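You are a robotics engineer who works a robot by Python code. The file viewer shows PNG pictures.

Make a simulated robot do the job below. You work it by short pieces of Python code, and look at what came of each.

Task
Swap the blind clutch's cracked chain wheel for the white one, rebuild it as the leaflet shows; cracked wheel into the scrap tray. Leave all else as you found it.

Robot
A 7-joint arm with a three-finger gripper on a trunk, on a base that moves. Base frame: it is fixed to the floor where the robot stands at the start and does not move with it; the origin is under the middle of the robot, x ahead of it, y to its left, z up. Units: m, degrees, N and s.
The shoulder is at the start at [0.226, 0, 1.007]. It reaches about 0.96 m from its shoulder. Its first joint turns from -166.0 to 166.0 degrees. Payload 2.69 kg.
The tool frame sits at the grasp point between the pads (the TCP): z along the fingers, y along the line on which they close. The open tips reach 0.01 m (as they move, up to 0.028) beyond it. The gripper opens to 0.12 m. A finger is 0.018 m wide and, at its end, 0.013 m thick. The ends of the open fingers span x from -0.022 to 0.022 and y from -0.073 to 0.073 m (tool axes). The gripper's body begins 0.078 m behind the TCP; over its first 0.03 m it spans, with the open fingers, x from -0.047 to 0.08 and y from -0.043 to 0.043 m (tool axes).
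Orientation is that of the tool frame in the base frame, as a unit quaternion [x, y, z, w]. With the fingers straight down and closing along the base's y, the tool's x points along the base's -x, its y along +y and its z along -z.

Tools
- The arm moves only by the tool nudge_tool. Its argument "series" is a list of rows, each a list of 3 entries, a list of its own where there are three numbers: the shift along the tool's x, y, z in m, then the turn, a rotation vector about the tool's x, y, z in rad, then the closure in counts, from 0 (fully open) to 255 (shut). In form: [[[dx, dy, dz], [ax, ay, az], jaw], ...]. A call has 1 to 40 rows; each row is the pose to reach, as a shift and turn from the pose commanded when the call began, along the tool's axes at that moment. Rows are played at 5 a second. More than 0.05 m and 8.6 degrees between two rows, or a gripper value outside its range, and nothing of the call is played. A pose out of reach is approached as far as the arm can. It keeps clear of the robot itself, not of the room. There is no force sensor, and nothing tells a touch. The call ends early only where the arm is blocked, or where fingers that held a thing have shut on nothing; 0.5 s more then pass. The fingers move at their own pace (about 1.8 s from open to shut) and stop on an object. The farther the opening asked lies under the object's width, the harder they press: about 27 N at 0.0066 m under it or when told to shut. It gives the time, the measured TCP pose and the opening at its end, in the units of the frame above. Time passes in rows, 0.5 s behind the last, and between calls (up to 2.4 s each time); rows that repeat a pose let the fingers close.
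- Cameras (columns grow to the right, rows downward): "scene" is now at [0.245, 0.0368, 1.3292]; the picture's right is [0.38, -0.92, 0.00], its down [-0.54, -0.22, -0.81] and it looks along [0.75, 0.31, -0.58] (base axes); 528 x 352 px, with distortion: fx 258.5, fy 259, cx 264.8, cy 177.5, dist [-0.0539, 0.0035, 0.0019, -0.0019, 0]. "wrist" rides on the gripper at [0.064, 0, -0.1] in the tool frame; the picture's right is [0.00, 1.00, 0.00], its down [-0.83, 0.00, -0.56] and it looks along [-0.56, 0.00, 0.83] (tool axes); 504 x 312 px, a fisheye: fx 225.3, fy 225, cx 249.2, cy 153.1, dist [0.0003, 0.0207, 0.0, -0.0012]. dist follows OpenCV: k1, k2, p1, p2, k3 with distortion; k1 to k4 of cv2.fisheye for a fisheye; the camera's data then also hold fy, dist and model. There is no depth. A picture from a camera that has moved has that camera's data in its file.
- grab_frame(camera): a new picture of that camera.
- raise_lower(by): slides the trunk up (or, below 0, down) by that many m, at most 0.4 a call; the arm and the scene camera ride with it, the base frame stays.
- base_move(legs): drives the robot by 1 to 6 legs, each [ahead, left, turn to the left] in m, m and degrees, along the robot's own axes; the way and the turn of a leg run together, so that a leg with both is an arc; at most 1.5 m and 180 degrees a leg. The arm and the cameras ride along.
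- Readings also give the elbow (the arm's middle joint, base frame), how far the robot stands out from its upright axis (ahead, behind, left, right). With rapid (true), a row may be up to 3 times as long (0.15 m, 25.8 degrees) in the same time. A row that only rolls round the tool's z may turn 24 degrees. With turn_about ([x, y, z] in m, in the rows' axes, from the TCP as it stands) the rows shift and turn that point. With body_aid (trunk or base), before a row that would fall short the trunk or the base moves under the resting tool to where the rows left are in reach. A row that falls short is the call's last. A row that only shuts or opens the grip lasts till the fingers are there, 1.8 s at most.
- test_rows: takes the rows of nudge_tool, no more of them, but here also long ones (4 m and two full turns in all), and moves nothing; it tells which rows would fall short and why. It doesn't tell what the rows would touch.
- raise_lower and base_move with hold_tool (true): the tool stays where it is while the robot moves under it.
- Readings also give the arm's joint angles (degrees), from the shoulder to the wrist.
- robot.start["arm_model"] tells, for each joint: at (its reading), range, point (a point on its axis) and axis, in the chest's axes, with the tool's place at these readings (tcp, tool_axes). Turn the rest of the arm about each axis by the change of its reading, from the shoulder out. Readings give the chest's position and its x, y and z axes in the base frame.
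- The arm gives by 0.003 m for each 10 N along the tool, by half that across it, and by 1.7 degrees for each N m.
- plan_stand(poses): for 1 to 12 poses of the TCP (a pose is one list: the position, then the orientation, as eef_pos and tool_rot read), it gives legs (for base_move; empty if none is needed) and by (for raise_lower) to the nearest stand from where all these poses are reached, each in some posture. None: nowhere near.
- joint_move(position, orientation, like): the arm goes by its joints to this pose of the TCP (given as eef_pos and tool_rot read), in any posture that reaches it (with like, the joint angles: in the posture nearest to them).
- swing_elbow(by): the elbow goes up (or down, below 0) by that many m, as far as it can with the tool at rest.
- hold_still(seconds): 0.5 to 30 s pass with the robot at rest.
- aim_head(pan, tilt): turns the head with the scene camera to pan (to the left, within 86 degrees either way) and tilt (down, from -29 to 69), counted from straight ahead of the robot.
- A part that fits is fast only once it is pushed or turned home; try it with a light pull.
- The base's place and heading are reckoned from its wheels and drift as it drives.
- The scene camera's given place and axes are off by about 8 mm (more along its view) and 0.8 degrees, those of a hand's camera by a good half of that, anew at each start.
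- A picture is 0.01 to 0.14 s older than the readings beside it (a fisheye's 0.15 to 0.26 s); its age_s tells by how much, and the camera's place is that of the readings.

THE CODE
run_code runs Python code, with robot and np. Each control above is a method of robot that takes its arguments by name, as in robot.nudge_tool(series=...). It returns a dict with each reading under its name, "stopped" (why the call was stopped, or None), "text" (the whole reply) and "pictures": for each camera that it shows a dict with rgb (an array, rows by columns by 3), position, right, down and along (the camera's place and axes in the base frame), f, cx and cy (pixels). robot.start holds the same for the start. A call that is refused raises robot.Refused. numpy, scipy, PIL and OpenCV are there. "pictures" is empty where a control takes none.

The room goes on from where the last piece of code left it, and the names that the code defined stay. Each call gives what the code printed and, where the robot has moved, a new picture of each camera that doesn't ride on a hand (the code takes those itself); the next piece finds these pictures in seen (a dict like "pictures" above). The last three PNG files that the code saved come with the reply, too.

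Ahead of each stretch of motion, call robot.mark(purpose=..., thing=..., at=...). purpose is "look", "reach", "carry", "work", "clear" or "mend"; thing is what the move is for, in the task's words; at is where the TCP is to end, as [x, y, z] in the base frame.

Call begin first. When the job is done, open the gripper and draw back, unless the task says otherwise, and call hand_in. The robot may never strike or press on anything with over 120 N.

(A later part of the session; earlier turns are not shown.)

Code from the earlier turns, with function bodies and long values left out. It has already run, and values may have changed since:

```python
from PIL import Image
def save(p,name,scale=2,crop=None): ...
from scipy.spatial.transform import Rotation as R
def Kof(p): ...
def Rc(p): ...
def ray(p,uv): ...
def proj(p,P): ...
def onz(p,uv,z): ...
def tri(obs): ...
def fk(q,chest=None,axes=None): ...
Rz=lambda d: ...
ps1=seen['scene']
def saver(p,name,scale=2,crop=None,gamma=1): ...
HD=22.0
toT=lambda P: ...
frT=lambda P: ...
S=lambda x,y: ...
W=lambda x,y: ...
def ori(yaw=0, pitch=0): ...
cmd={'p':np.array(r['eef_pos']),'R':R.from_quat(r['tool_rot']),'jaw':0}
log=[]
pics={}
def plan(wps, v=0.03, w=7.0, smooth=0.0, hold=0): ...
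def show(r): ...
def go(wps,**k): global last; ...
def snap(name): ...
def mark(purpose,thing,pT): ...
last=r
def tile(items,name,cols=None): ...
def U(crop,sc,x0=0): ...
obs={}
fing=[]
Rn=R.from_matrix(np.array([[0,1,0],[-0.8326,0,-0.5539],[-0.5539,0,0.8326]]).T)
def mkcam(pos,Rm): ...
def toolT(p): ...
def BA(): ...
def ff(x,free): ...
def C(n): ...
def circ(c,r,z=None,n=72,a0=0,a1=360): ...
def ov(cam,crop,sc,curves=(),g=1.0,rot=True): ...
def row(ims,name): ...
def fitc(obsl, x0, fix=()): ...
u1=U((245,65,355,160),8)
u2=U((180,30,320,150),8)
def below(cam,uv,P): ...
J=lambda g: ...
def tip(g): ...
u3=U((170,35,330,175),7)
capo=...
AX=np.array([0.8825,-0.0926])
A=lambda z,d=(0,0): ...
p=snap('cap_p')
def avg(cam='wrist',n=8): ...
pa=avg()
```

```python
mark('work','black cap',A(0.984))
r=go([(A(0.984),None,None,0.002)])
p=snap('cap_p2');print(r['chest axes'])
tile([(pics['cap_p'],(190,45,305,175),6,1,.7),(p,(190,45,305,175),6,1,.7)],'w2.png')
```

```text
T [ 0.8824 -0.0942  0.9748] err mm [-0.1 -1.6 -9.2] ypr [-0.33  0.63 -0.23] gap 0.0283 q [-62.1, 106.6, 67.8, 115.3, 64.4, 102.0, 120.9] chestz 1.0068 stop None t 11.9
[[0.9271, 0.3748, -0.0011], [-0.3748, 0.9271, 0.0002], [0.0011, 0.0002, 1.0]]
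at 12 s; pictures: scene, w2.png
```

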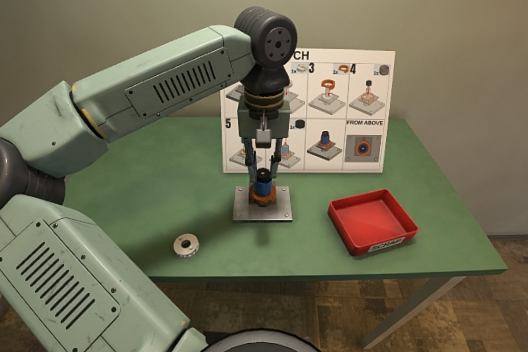

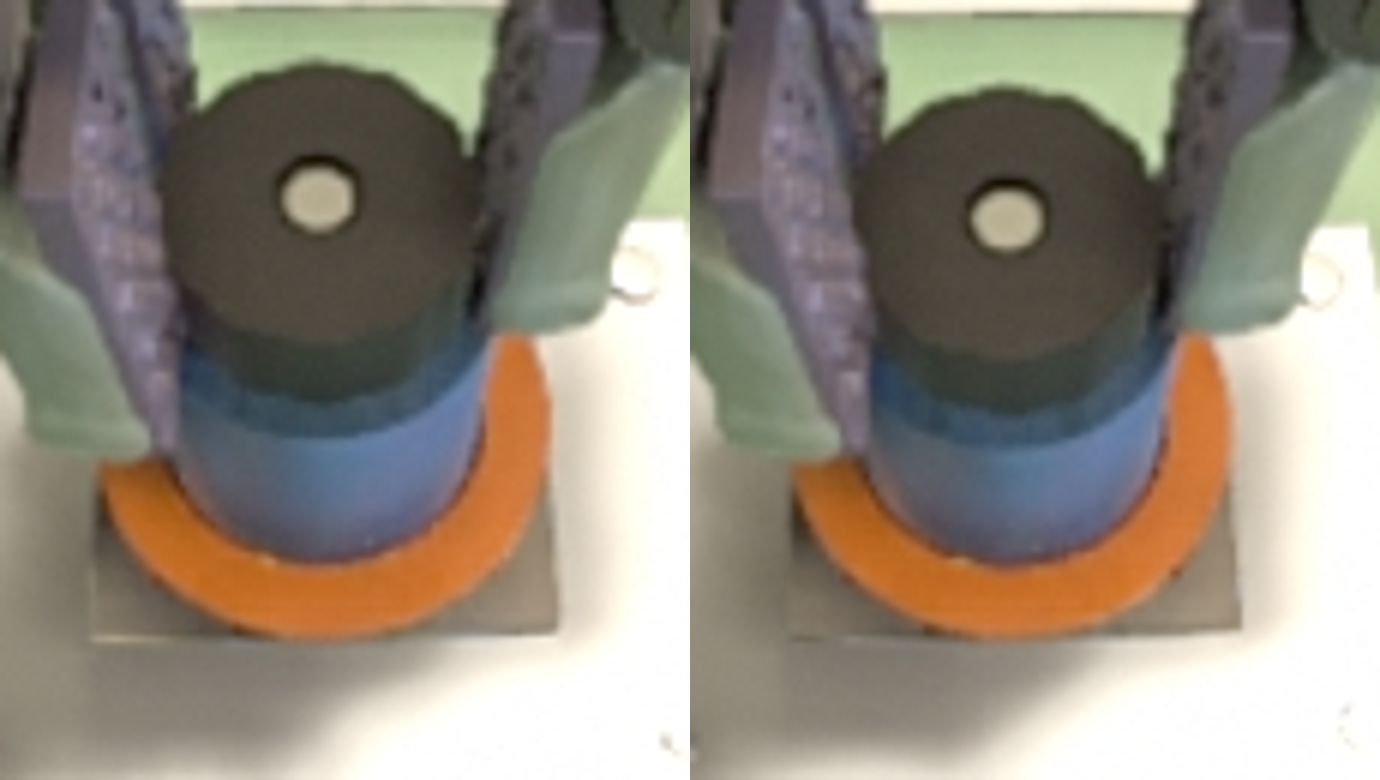

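```python
for c_,r_ in log[-5:]:print(r_['chest axes'][2],r_['chest position'])
mark('mend','black cap',A(0.968))
r=go([(A(0.976),None,J(.026),0.004),(A(0.975),None,J(.038),0.0005),(A(0.968),None,J(.038),0.003)])
p=snap('a4');print(r['chest axes'])
tile([(pics['cap_g'],(190,45,305,175),6,1,.7),(p,(190,45,305,175),6,1,.7)],'w2.png')
```

```text
[0.0, 0.0, 1.0] [0.3962, 0.0569, 1.006]
[0.0, 0.0, 1.0] [0.3962, 0.0569, 1.006]
[0.0003, 0.0, 1.0] [0.3964, 0.0569, 1.006]
[0.0013, 0.0003, 1.0] [0.3968, 0.0571, 1.0065]
[0.0011, 0.0002, 1.0] [0.3967, 0.057, 1.0068]
T [ 0.8823 -0.0941  0.9676] err mm [-0.2 -1.5 -0.4] ypr [-0.1   0.04 -0.22] gap 0.0373 q [-62.3, 105.8, 68.4, 116.3, 65.7, 101.1, 120.5] chestz 1.0072 stop None t 14.1
[[0.9271, 0.3748, 0.0], [-0.3748, 0.9271, 0.0], [0.0, 0.0, 1.0]]
at 14 s; pictures: scene, w2.png
```

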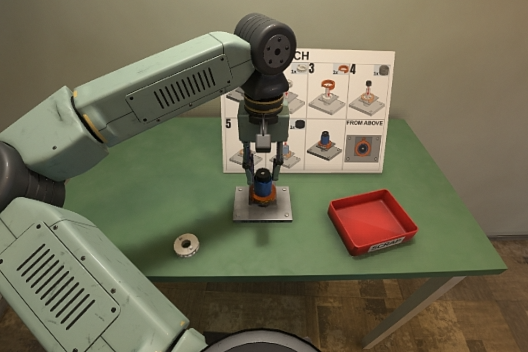

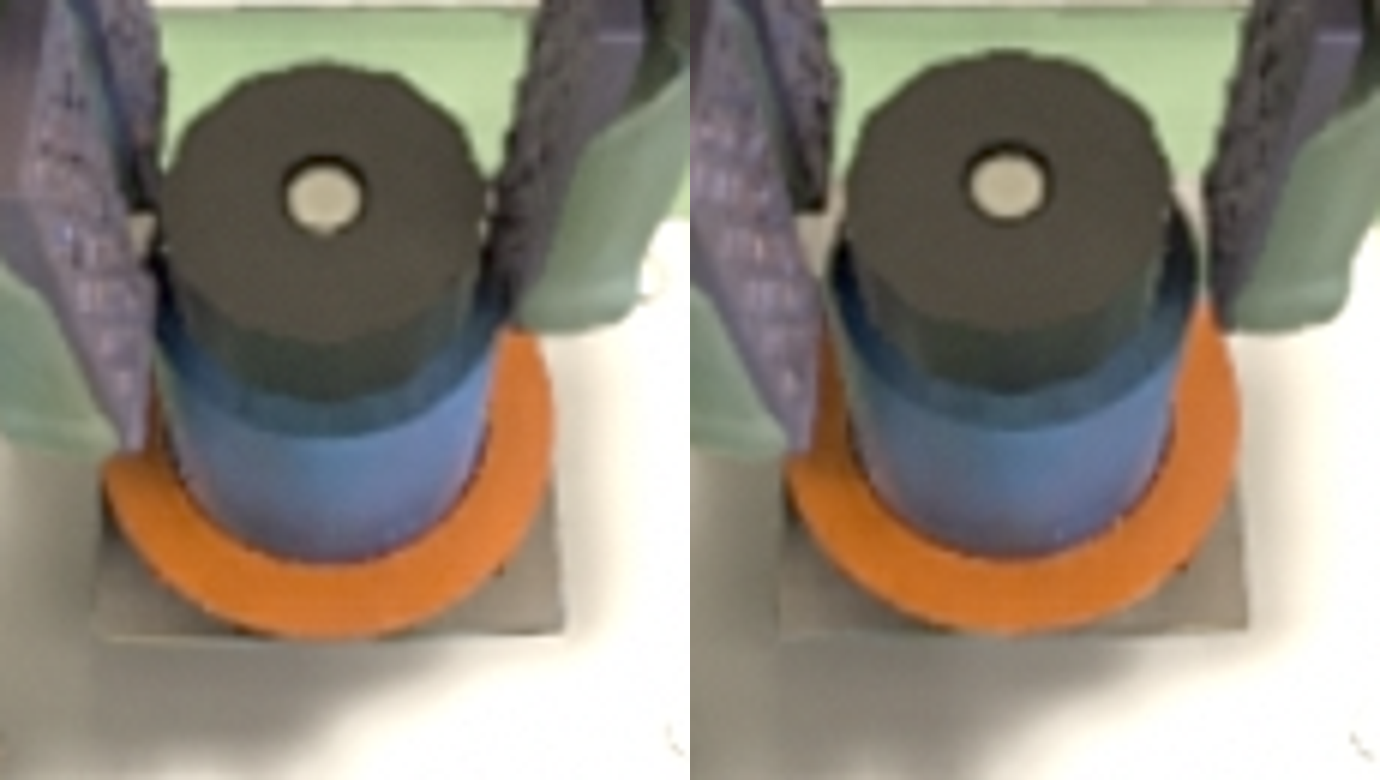

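```python
AX=np.array([0.8825,-0.0920])
mark('work','black cap',A(0.970))
r=go([(A(0.9683),None,J(.015))],hold=2)
r=go([(A(0.9705),ori(45),None)],w=8)
p=snap('cap_t1');print(r['chest axes'])
saver(p,'w.png',2.7,None,.8)
tile([(pics['a4'],(190,45,305,175),6,1,.7),(p,(190,45,305,175),6,1,.7)],'w2.png')
```

```text
T [ 0.8817 -0.0938  0.9692] err mm [-0.8 -1.8  0.9] ypr [-0.1  -0.05 -0.36] gap 0.029 q [-62.3, 105.9, 68.3, 116.2, 65.6, 101.2, 120.7] chestz 1.0072 stop None t 15.2
T [ 0.8834 -0.0929  0.9687] err mm [ 0.9 -0.9 -1.8] ypr [45.09  0.19 -0.29] gap 0.0287 q [-64.2, 110.4, 70.7, 116.3, 62.9, 96.7, 77.6] chestz 1.0075 stop None t 17.0
[[0.9271, 0.3749, -0.0002], [-0.3749, 0.9271, 0.0], [0.0002, 0.0, 1.0]]
at 17 s; pictures: scene, w.png, w2.png
```

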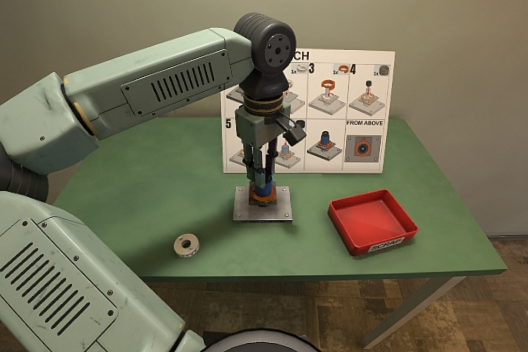

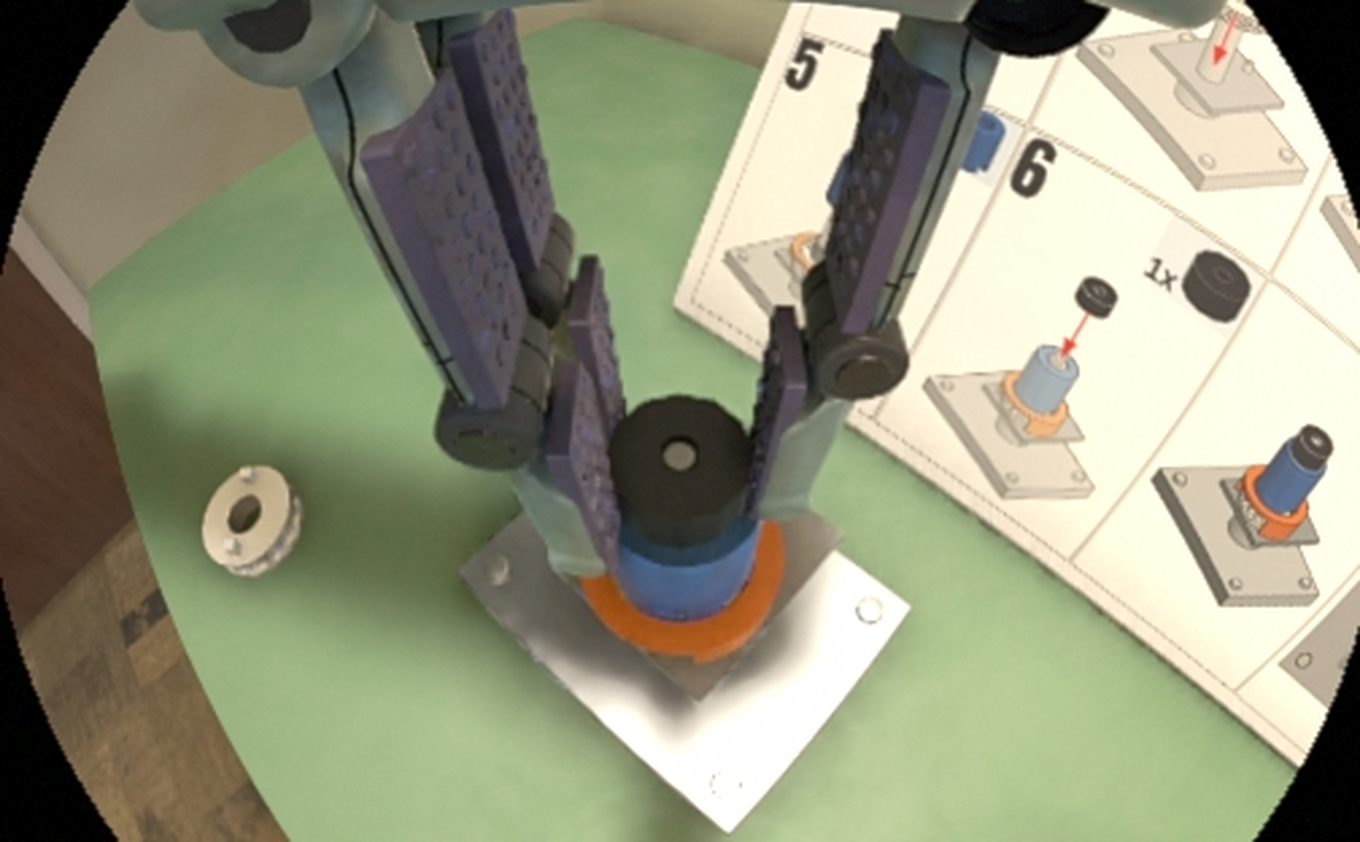

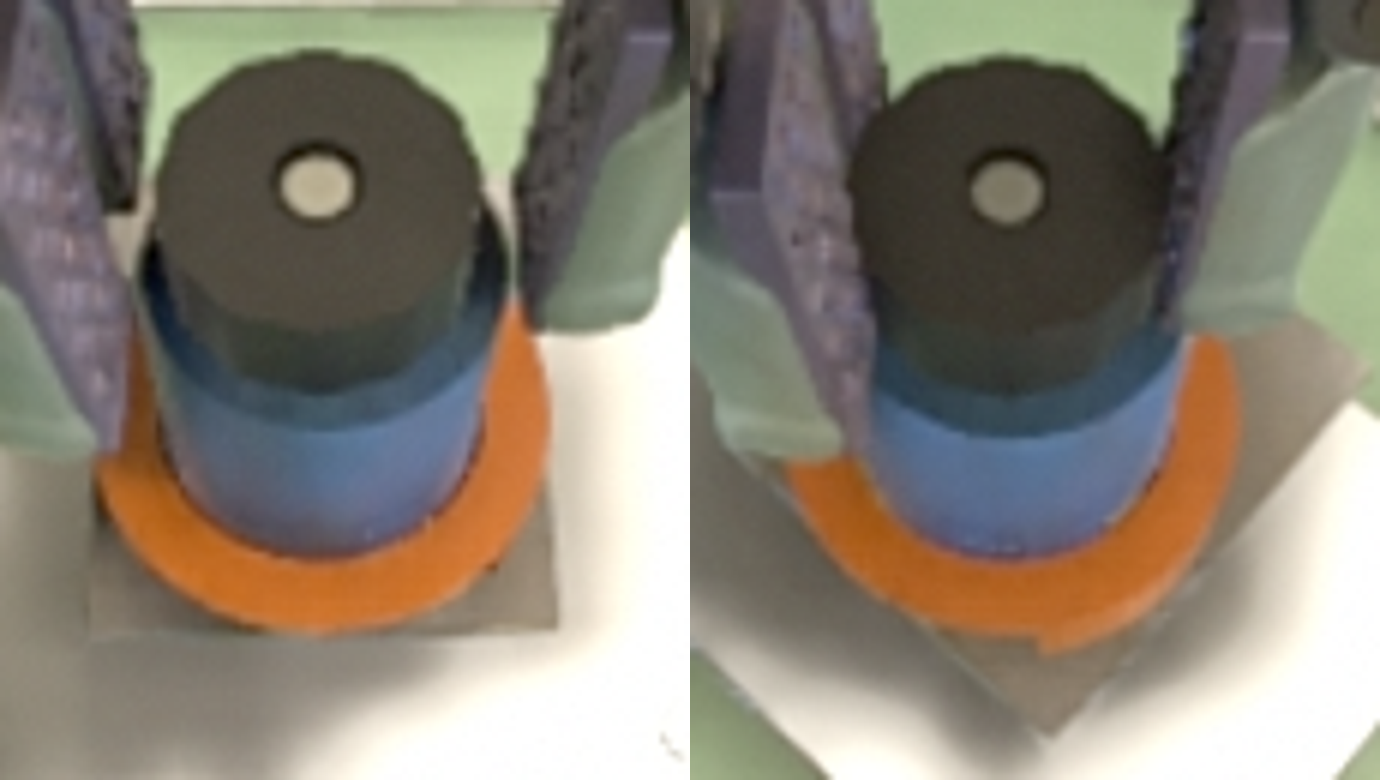

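```python
mark('work','black cap',A(0.972))
try:
    r=go([(A(0.972),ori(180),None)],w=15)
except robot.Refused as e:
    print('refused',e);r=go([(A(0.972),ori(180),None)],w=8)
p=snap('cap_t2');print(r['text'])
saver(p,'w.png',2.7,None,.8)
tile([(pics['cap_t1'],(190,45,305,175),6,1,.7),(p,(190,45,305,175),6,1,.7)],'w2.png')
```

```text
T [ 0.8816 -0.0936  0.9691] err mm [-0.9 -1.6 -2.9] ypr [179.9   -0.56  -0.11] gap 0.0287 q [-65.0, 113.3, 72.2, 115.9, 60.9, 94.9, -55.8] chestz 1.0059 stop None t 19.3
clock: 19.3
eef_pos: [0.8525, 0.2435, 0.9691]
tool_rot: [0.982, 0.19, -0.005, 0.0]
finger_gap: 0.0287
joint angles: [-65.0, 113.3, 72.2, 115.9, 60.9, 94.9, -55.8]
elbow: [0.5401, 0.4176, 1.1589]
joints allow a turn about the tool's z of: [230.0, -50.0]
trunk travel left (down, up): [-0.584, 0.029]
robot x, y, heading: [0.2804, 0.0109, 22.4]
stands out: [0.707, 0.306, 0.354, 0.306]
chest position: [0.3977, 0.0564, 1.0059]
chest axes: [[0.9271, 0.3748, 0.0001], [-0.3748, 0.9271, 0.0], [-0.0001, -0.0001, 1.0]]
head pan, tilt: [0.1, 45.1]
at 19 s; pictures: scene, w.png, w2.png
```

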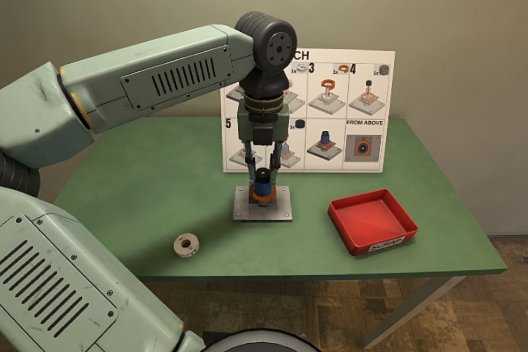

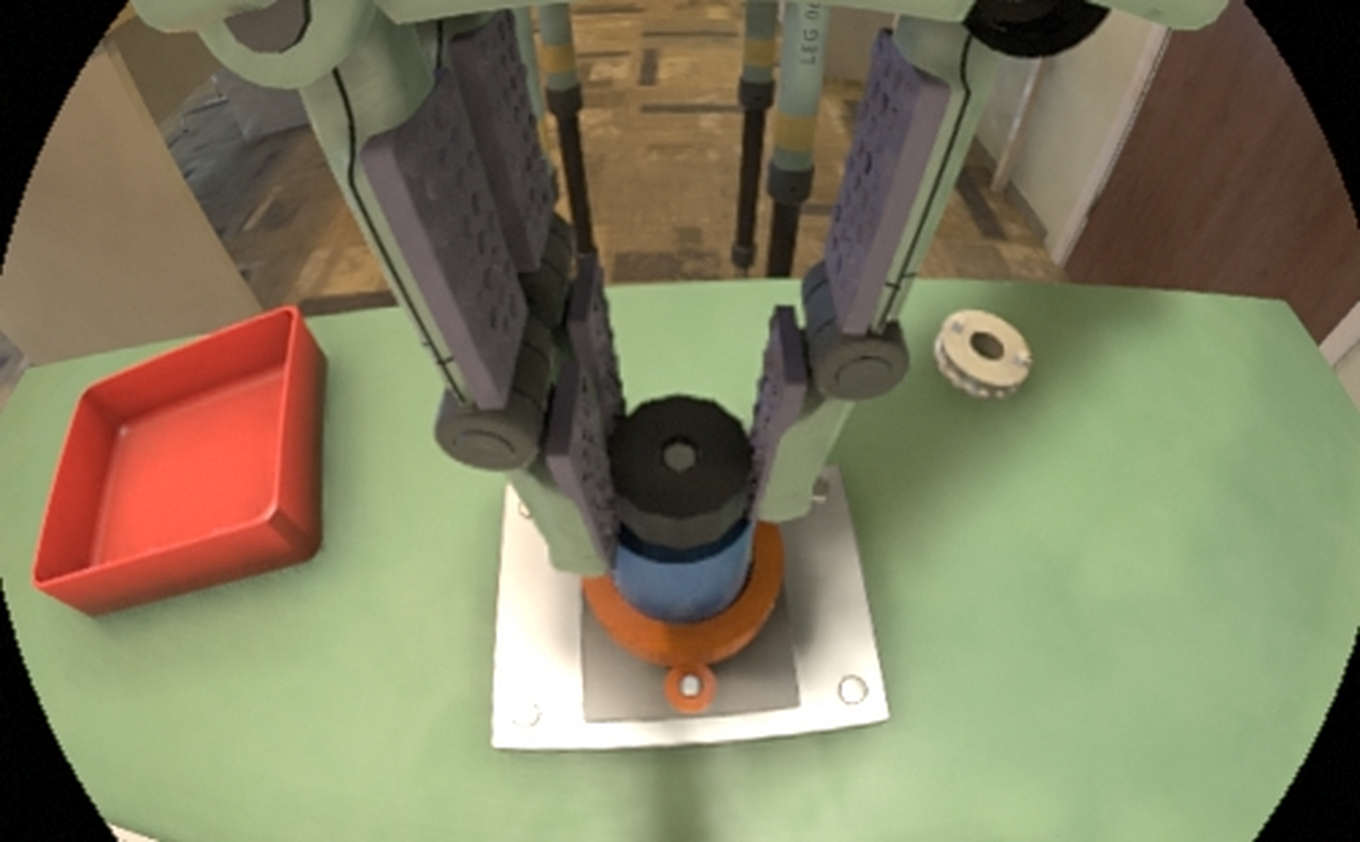

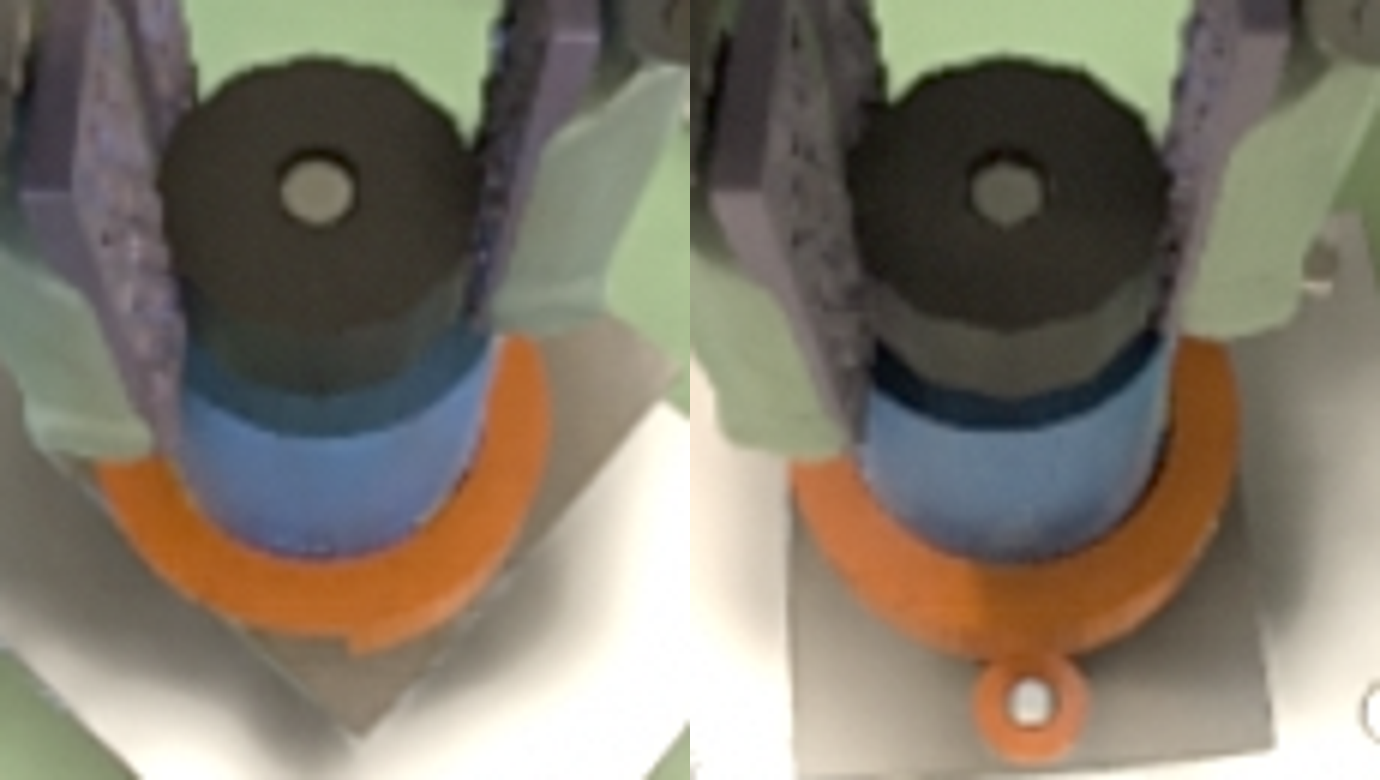

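```python
pa=avg();pics['cap_t2']['rgb']=pa['rgb']
from scipy.ndimage import map_coordinates
def enh(p,crop,sc,lo,hi):
    a=np.asarray(p['rgb']).astype(float);a=np.clip((a-lo)/(hi-lo),0,1)**.8*255
    im=Image.fromarray(a.astype(np.uint8)).crop(crop);return im.resize((im.width*sc,im.height*sc),Image.BICUBIC).rotate(180)
row([enh(pics[n],(236,127,268,159),14,10,h) for n,h in(('a4',170),('cap_t1',120),('cap_t2',100))],'w.png')
row([enh(pics[n],(220,98,285,172),7,10,h) for n,h in(('a4',150),('cap_t1',100),('cap_t2',120))],'w2.png')
for c_,r_ in log[-8:]:
    t,Rt,_=fk(r_['joint angles']);ca=np.array(r_['chest axes']).T
    print(toT(ca@t+r_['chest position']),toT(r_['eef_pos']),toT(c_['p']),toT(r_['chest position']),r_['chest axes'][2])
```

```text
frame diff 4.114716880341881
[ 0.8816 -0.0942  0.9688] [ 0.8819 -0.0926  0.9701] [ 0.882 -0.093  0.97 ] [ 0.3887 -0.0957  1.006 ] [0.0, 0.0, 1.0]
[ 0.883  -0.0936  0.9674] [ 0.8828 -0.094   0.969 ] [ 0.8825 -0.0926  0.969 ] [ 0.3889 -0.0957  1.006 ] [0.0003, 0.0, 1.0]
[ 0.8826 -0.094   0.9685] [ 0.8828 -0.094   0.9691] [ 0.8825 -0.0926  0.977 ] [ 0.3893 -0.0957  1.0065] [0.0013, 0.0003, 1.0]
[ 0.8818 -0.0934  0.9749] [ 0.8824 -0.0942  0.9748] [ 0.8825 -0.0926  0.984 ] [ 0.3892 -0.0958  1.0068] [0.0011, 0.0002, 1.0]
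[ 0.8824 -0.0942  0.9673] [ 0.8823 -0.0941  0.9676] [ 0.8825 -0.0926  0.968 ] [ 0.3884 -0.0962  1.0072] [0.0, 0.0, 1.0]
[ 0.8823 -0.0941  0.9685] [ 0.8817 -0.0938  0.9692] [ 0.8825 -0.092   0.9683] [ 0.3883 -0.0963  1.0072] [-0.0001, -0.0002, 1.0]
[ 0.8823 -0.094   0.9686] [ 0.8834 -0.0929  0.9687] [ 0.8825 -0.092   0.9705] [ 0.3886 -0.0962  1.0075] [0.0002, 0.0, 1.0]
[ 0.8829 -0.093   0.9684] [ 0.8816 -0.0936  0.9691] [ 0.8825 -0.092   0.972 ] [ 0.3899 -0.0967  1.0059] [-0.0001, -0.0001, 1.0]
at 19 s; pictures: w.png, w2.png
```

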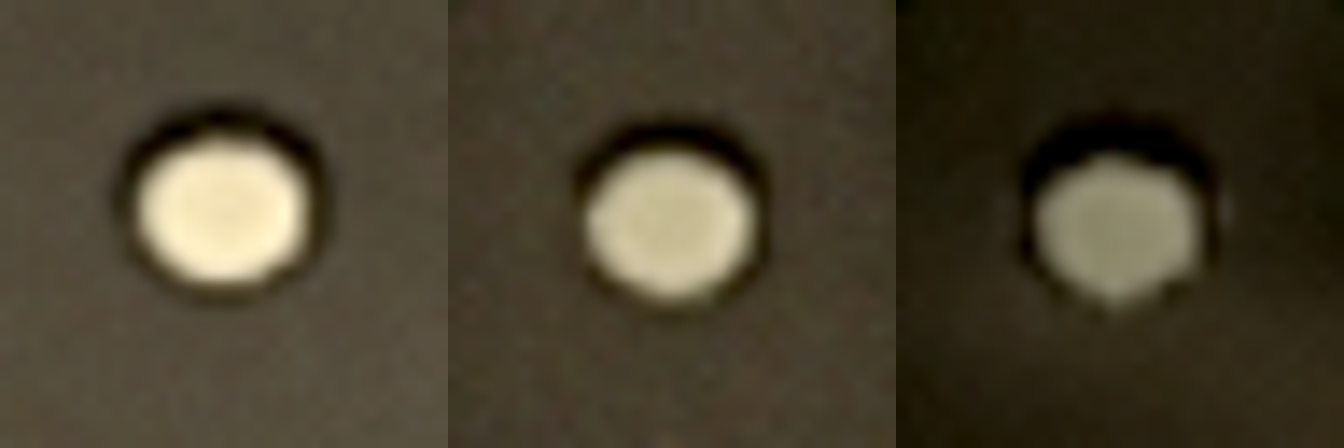

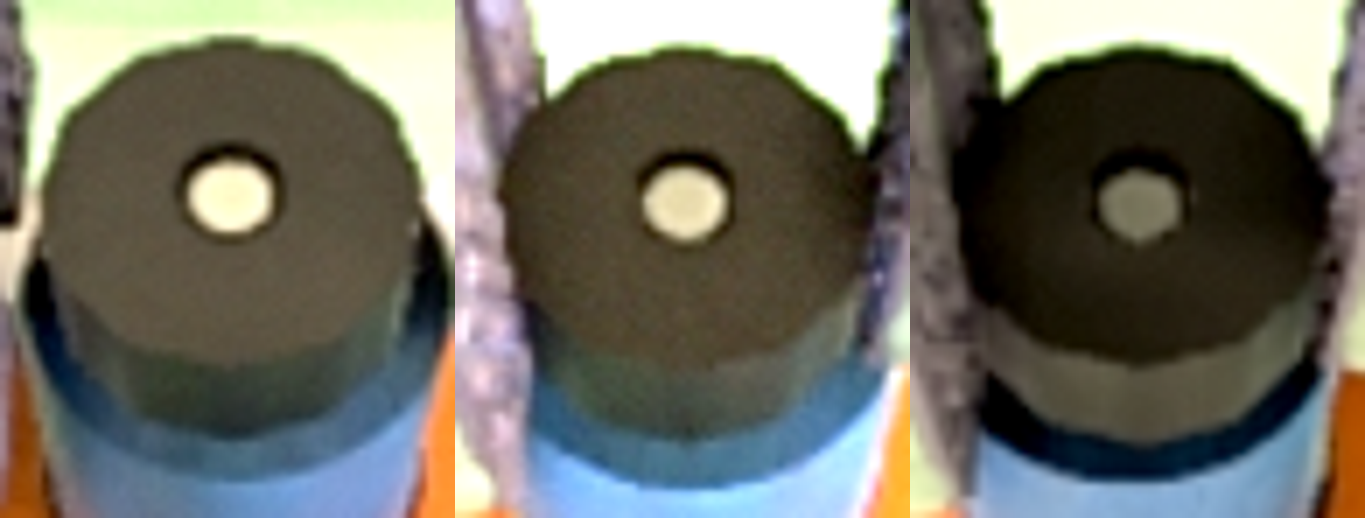

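```python
rows,*_=plan([(A(0.9725),ori(285),None)],w=15)
t=robot.test_rows(series=rows);print(t['text'])
if 'every row' in t['text']:
    mark('work','black cap',A(0.9725))
    r=go([(A(0.9725),ori(285),None)],w=18)
    p=snap('cap_t3');print(r['text']);p['rgb']=avg()['rgb']
    saver(p,'w.png',2.7,None,.8)
    row([enh(pics[n],(220,98,285,172),7,10,h) for n,h in(('a4',150),('cap_t2',120),('cap_t3',140))],'w2.png')
```

```text
every row is in reach
T [ 0.8827 -0.0948  0.9694] err mm [ 0.2 -2.8 -3.1] ypr [-74.82  -0.31  -0.1 ] gap 0.0287 q [-65.8, 114.8, 72.7, 116.2, 59.9, 93.0, -160.3] chestz 1.006 stop None t 21.0
clock: 21.0
eef_pos: [0.8539, 0.2428, 0.9694]
tool_rot: [0.445, 0.896, -0.002, 0.002]
finger_gap: 0.0287
joint angles: [-65.8, 114.8, 72.7, 116.2, 59.9, 93.0, -160.3]
elbow: [0.5371, 0.4127, 1.1638]
joints allow a turn about the tool's z of: [340.0, -10.0]
trunk travel left (down, up): [-0.584, 0.029]
robot x, y, heading: [0.2804, 0.0109, 22.4]
stands out: [0.669, 0.306, 0.354, 0.306]
chest position: [0.3979, 0.0564, 1.006]
chest axes: [[0.9271, 0.3747, -0.0001], [-0.3747, 0.9271, 0.0001], [0.0001, 0.0, 1.0]]
head pan, tilt: [0.1, 45.1]
frame diff 5.725228089811423
at 21 s; pictures: scene, w.png, w2.png
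```

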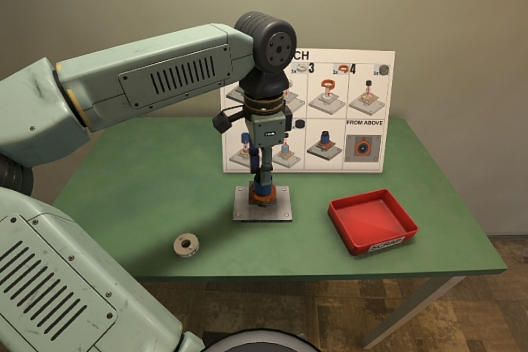

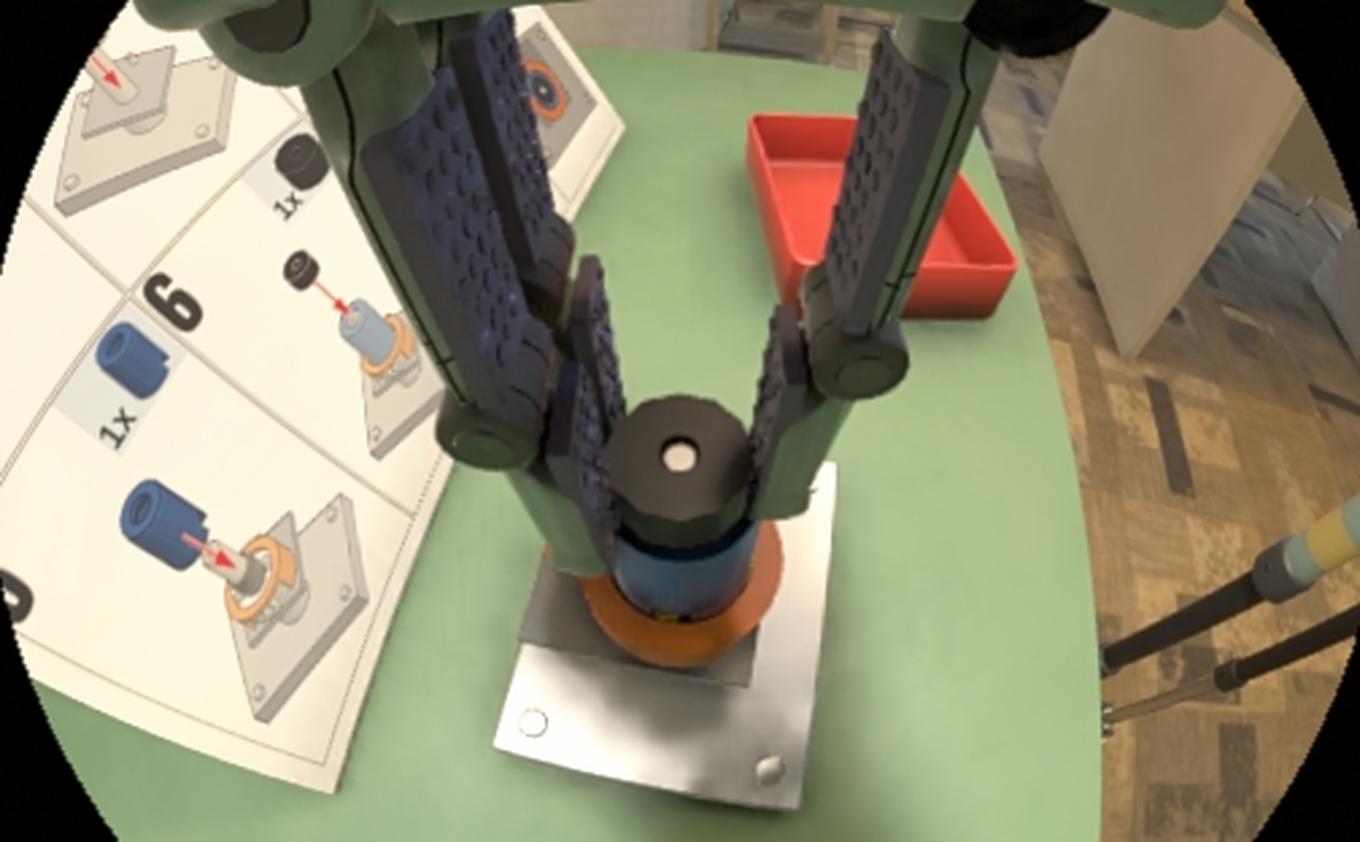

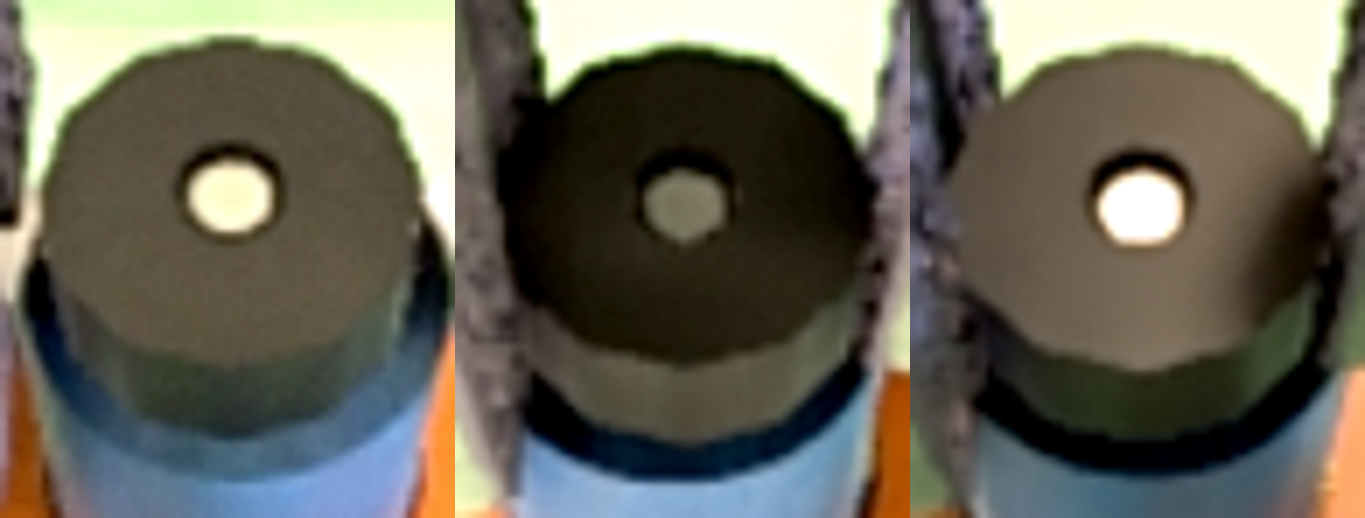

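```python
tile([(pics['cap_t1'],(160,0,340,130),7,1,1.2)],'w.png')
tile([(pics['cap_t2'],(165,25,330,150),8,1,1.2)],'w2.png')
tile([(pics['cap_t3'],(185,5,330,150),7,1,.9)],'w3.png')
```

```text
at 21 s; pictures: w.png, w2.png, w3.png
```

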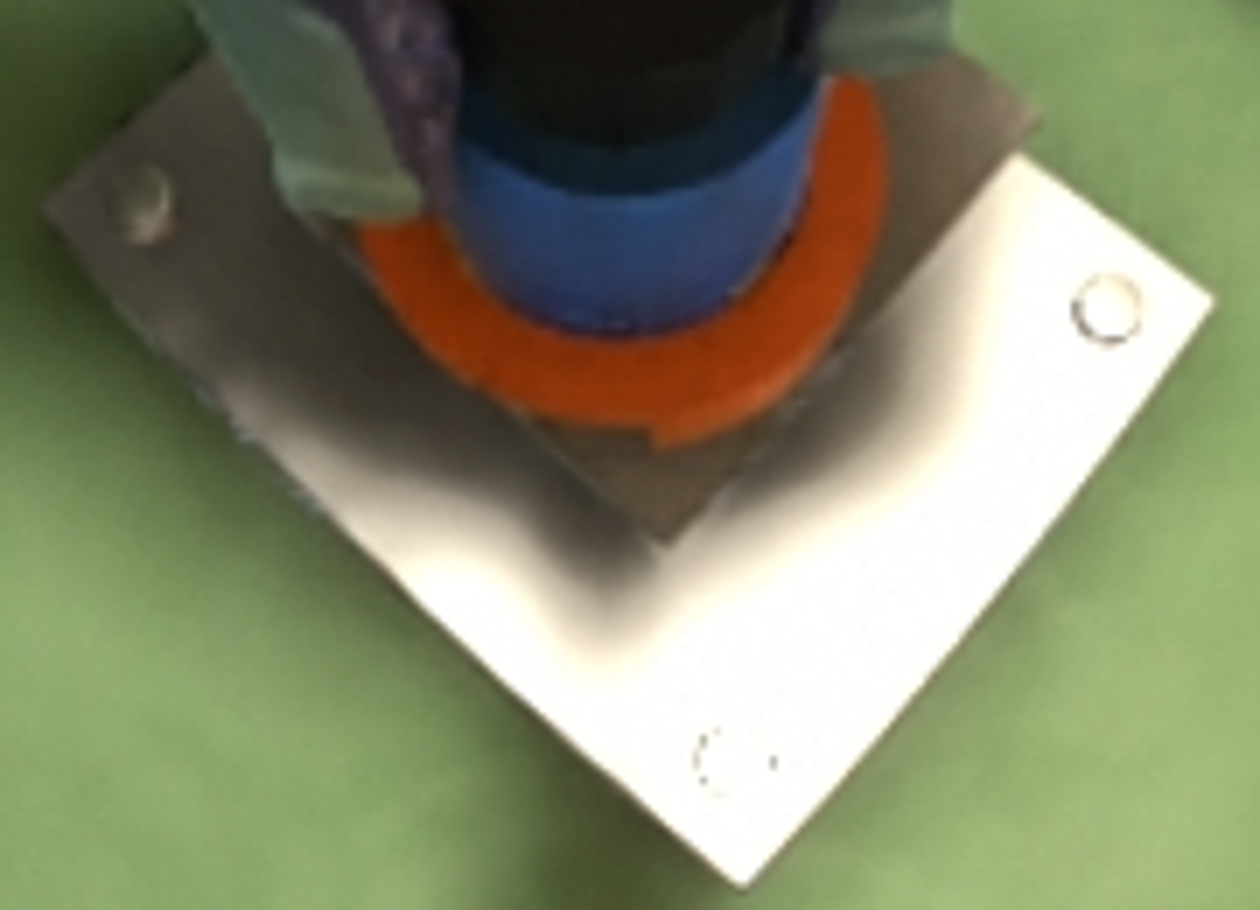

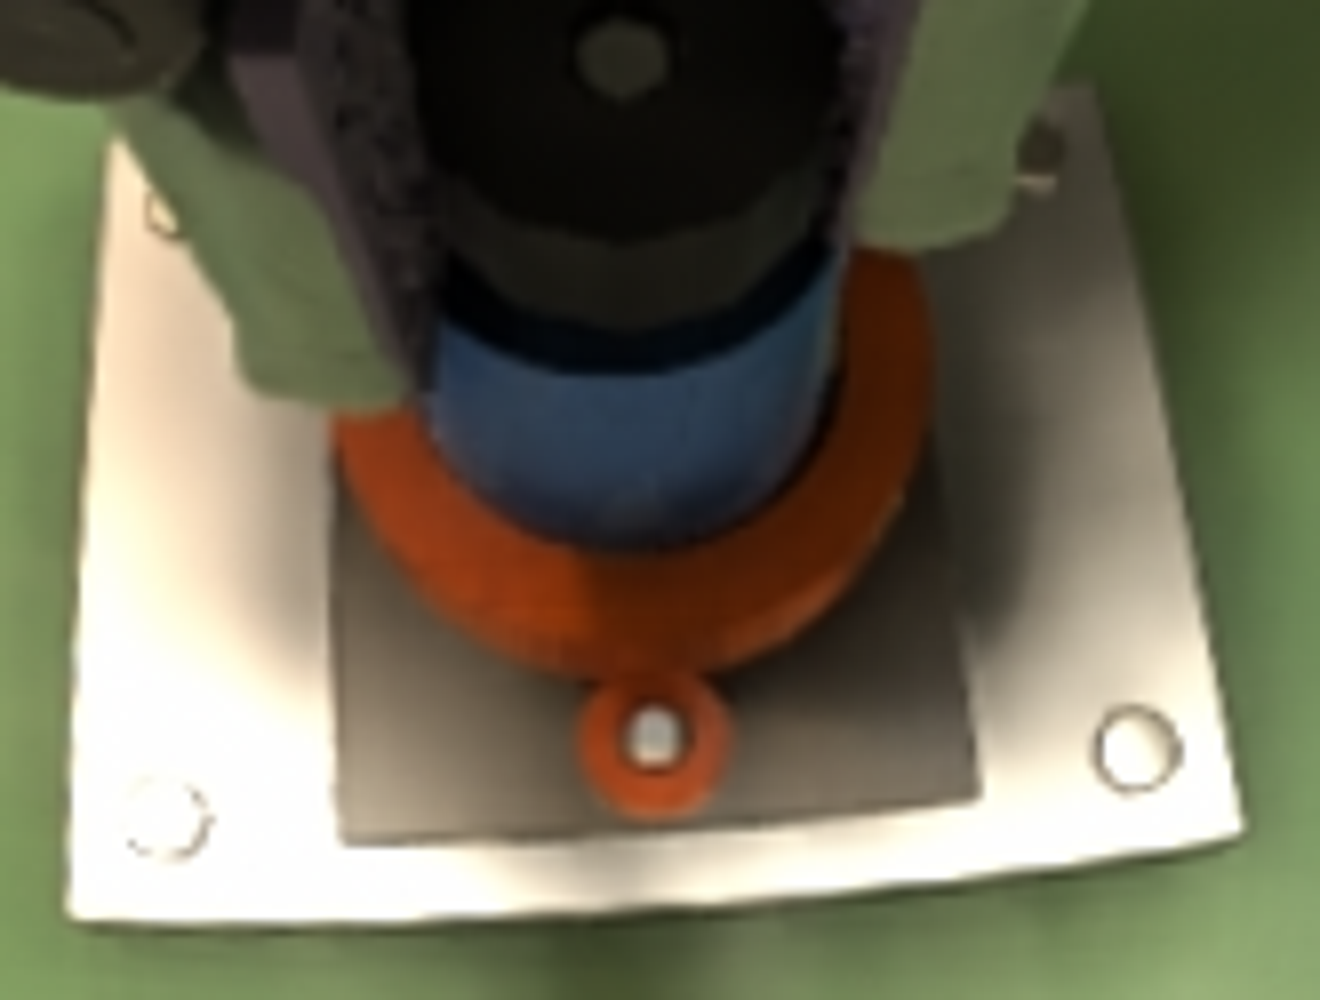

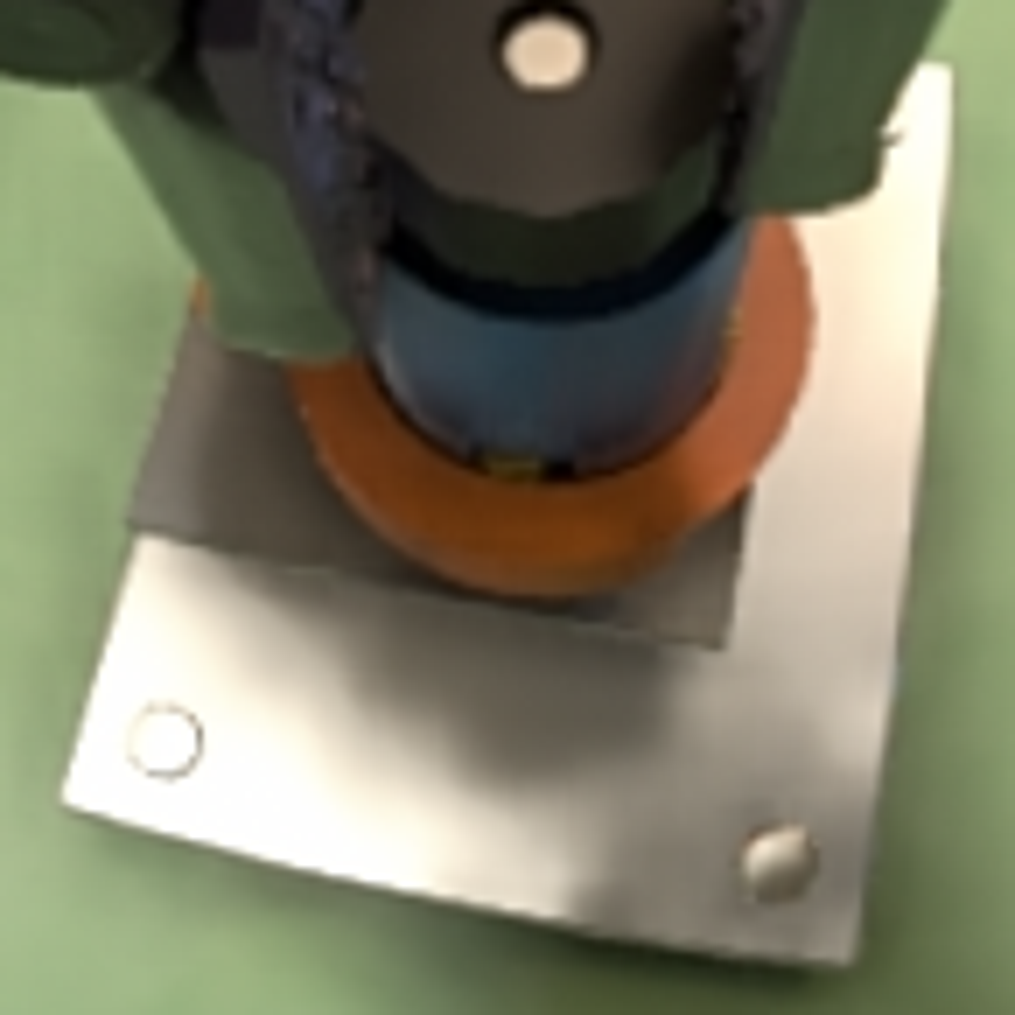

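```python
def rd(p):
    for c_,r_ in log[::-1]:
        if r_['joint angles']==p['q'] and np.allclose(r_['eef_pos'],p['tcp']): return r_
    return {'chest axes':[[0.9271,0.3748,0],[-0.3748,0.9271,0],[0,0,1]],'chest position':[0.3962,0.0569,1.0063]}
def toolT(p):
    r_=rd(p);t,Rt,_=fk(p['q']);ca=np.array(r_['chest axes']).T
    f=toT(ca@t+r_['chest position'])+[0,0,0.0007];Rf=Rz(-HD)*R.from_matrix(ca@Rt)
    Rt=R.concatenate([Rf,Rf,Rz(-HD)*p['Rt']]).mean()
    a=toT(p['tcp']);b=toT(p['position'])-Rt.apply([0.0643,-0.0023,-0.1004])
    return (a+b+2*f)/4,Rt
for n in ['a0','a1','a2','a3','a4','cap_t1','cap_t2','cap_t3']:
    p=pics[n];r_=rd(p);t,Rt,_=fk(p['q']);ca=np.array(r_['chest axes']).T;f=ca@t+r_['chest position'];Rf=R.from_matrix(ca@Rt)
    print(n,Rf.inv().apply(p['position']-f),np.degrees((Rf.inv()*R.from_matrix(Rc(p))*Rn.inv()).as_rotvec()),np.degrees((Rf.inv()*p['Rt']).as_rotvec()),np.degrees((p['cmd']['R'].inv()*Rf).as_rotvec()))
ua=U((160,0,340,130),7);ub=U((165,25,330,150),8);uc=U((185,5,330,150),7);uF=U((0,0,504,312),2.7);ut=U((236,127,268,159),14,448)
obs['cap_t1']=dict(top=ut(670,223),cFL=ua(42,208),cFR=ua(743,888),cBR=ua(1215,299),sBR=ua(1108,308),sFR=ua(735,761),sFL=ua(141,204),uFR=ua(666,548),uBR=ua(1042,114),wh=uF(244,514))
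obs['cap_t2']=dict(top=ub(622,60),cBR=ub(68,918),cBL=ub(1243,831),sBR=ub(166,818),sBL=ub(1137,748),uBR=ub(339,846),uBL=ub(983,798),cFL=ub(1094,84),wh=uF(987,346))
obs['cap_t3']=dict(top=uc(545,55),cBL=uc(62,802),cFL=uc(853,966),cFR=uc(950,65),sBL=uc(165,740),sFL=uc(779,864),uBL=uc(127,526),uFL=uc(725,649))
tc,Rcm,PT,DD=BA()
for n in obs:print(n,C(n)['t'])
```

```text
a0 [ 0.0642 -0.0027 -0.102 ] [-0.0512 -0.1548 -0.165 ] [-0.159  -0.1014 -0.0606] [0.159  0.1014 0.0606]
a1 [ 0.0651 -0.0022 -0.1007] [ 0.1574 -0.1091 -0.3292] [-0.0104 -0.059  -0.1068] [0.0104 0.059  0.0935]
a2 [ 0.0644 -0.0025 -0.1021] [ 0.0155 -0.104  -0.2696] [-0.0311 -0.0241  0.0892] [0.1216 0.1586 0.1224]
a3 [ 0.0647 -0.0015 -0.1005] [-0.0098 -0.1158 -0.4213] [ 0.0236 -0.0586 -0.0246] [0.067  0.1929 0.2363]
a4 [ 0.0644 -0.0018 -0.1002] [-0.0814 -0.0964 -0.3639] [-0.0737  0.046   0.1099] [ 0.2986 -0.002  -0.0108]
cap_t1 [ 0.0655 -0.0006 -0.0989] [-0.0682 -0.0593 -0.2953] [-0.0466 -0.0431 -0.0008] [ 0.3331  0.2327 -0.0935]
cap_t2 [ 0.0632  0.0013 -0.0995] [-0.0749 -0.0773 -0.2199] [ 0.0742 -0.0463  0.1048] [ 0.0356 -0.5159 -0.006 ]
cap_t3 [ 0.0622 -0.0028 -0.099 ] [-0.0178 -0.0942 -0.1617] [-0.1295  0.057   0.0084] [ 0.2323 -0.3644 -0.1853]
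cost 98.82958105733744 233 cam mm [ 0.9908 -0.7115 10.6471] deg [ 0.1189 -0.5698 -0.2058] sd [0.3412 0.3332 0.6943] [0.0985 0.1468 0.1237] tips [0.0099 0.0216 0.0273]
a1 [ 0.03 -0.45 -0.1 ] [-0.14 -0.03  0.12]
a2 [-0.22  0.06 -0.12] [-0.01  0.03  0.26]
a0 [0.27 0.16 0.05] [ 0.01 -0.06  0.02]
a3 [ 0.04 -0.47  0.25] [-0.06  0.02  0.3 ]
cap_t1 [ 0.32 -0.41 -0.18] [ 0.05  0.01 -1.42]
cap_t2 [0.09 0.41 0.27] [-0.04  0.01 -2.3 ]
cap_t3 [-1.09  1.3  -0.14] [ 0.07 -0.   -2.75]
cBL [ 0.9286 -0.0286  0.8601] [0.6 0.6 1.2]
cBR [ 0.9332 -0.1564  0.8601] [0.5 0.5 1.2]
cFL [ 0.8311 -0.0316  0.86  ] [0.4 0.6 1.2]
cFR [ 0.8352 -0.1594  0.8601] [0.4 0.4 1.2]
sBL [ 0.9179 -0.0402  0.8621] [0.5 0.5 1.2]
sBR [ 0.9214 -0.1453  0.862 ] [0.5 0.5 1.2]
sFL [ 0.8428 -0.0425  0.8621] [0.4 0.5 1.2]
sFR [ 0.8459 -0.1475  0.8621] [0.4 0.4 1.2]
top [ 0.8821 -0.0937  0.9515] [0.3 0.3 0.8]
uBL [ 0.9245 -0.062   0.8836] [0.5 0.5 1.1]
uBR [ 0.9265 -0.1233  0.8836] [0.5 0.4 1.1]
uFL [ 0.8556 -0.0636  0.8836] [0.4 0.5 1.1]
uFR [ 0.8574 -0.1254  0.8836] [0.4 0.4 1.1]
wh [0.7702 0.0552 0.8625] [0.7 1.3 1.5]
a1 [ 0.833  -0.1614  1.0539]
a2 [ 0.8721 -0.0951  1.0191]
a0 [ 0.7622 -0.2532  1.0762]
a3 [ 0.8816 -0.094   0.9697]
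cap_t1 [ 0.8824 -0.0941  0.9684]
cap_t2 [ 0.8824 -0.0936  0.969 ]
cap_t3 [ 0.8816 -0.0938  0.969 ]
at 21 s; pictures: none, as the robot has not moved
```

```python
g=robot.grab_frame(camera='wrist');print(g['taken'],g['text'],g['pictures']['wrist']['age_s'])
def still(t=0.5):
    global last
    r=robot.hold_still(seconds=t);last=r;log.append((dict(cmd),{a:b for a,b in r.items() if a!='pictures'}));show(r);return r
r=still();p=snap('cap_t3b');print(r['chest axes'][2])
tile([(pics['cap_t3'],(185,5,330,150),4.5,1,.9),(p,(185,5,330,150),4.5,1,.9)],'w3.png')
tile([(p,(185,5,330,150),7,1,.9)],'w.png')
```

```text
taken 0.172
T [ 0.8827 -0.0948  0.9694] err mm [ 0.2 -2.8 -3.1] ypr [-74.82  -0.41  -0.31] gap 0.0287 q [-65.8, 114.8, 72.7, 116.2, 59.9, 93.0, -160.4] chestz 1.0061 stop None t 21.5
[0.0002, -0.0001, 1.0]
at 21 s; pictures: scene, w3.png, w.png
```

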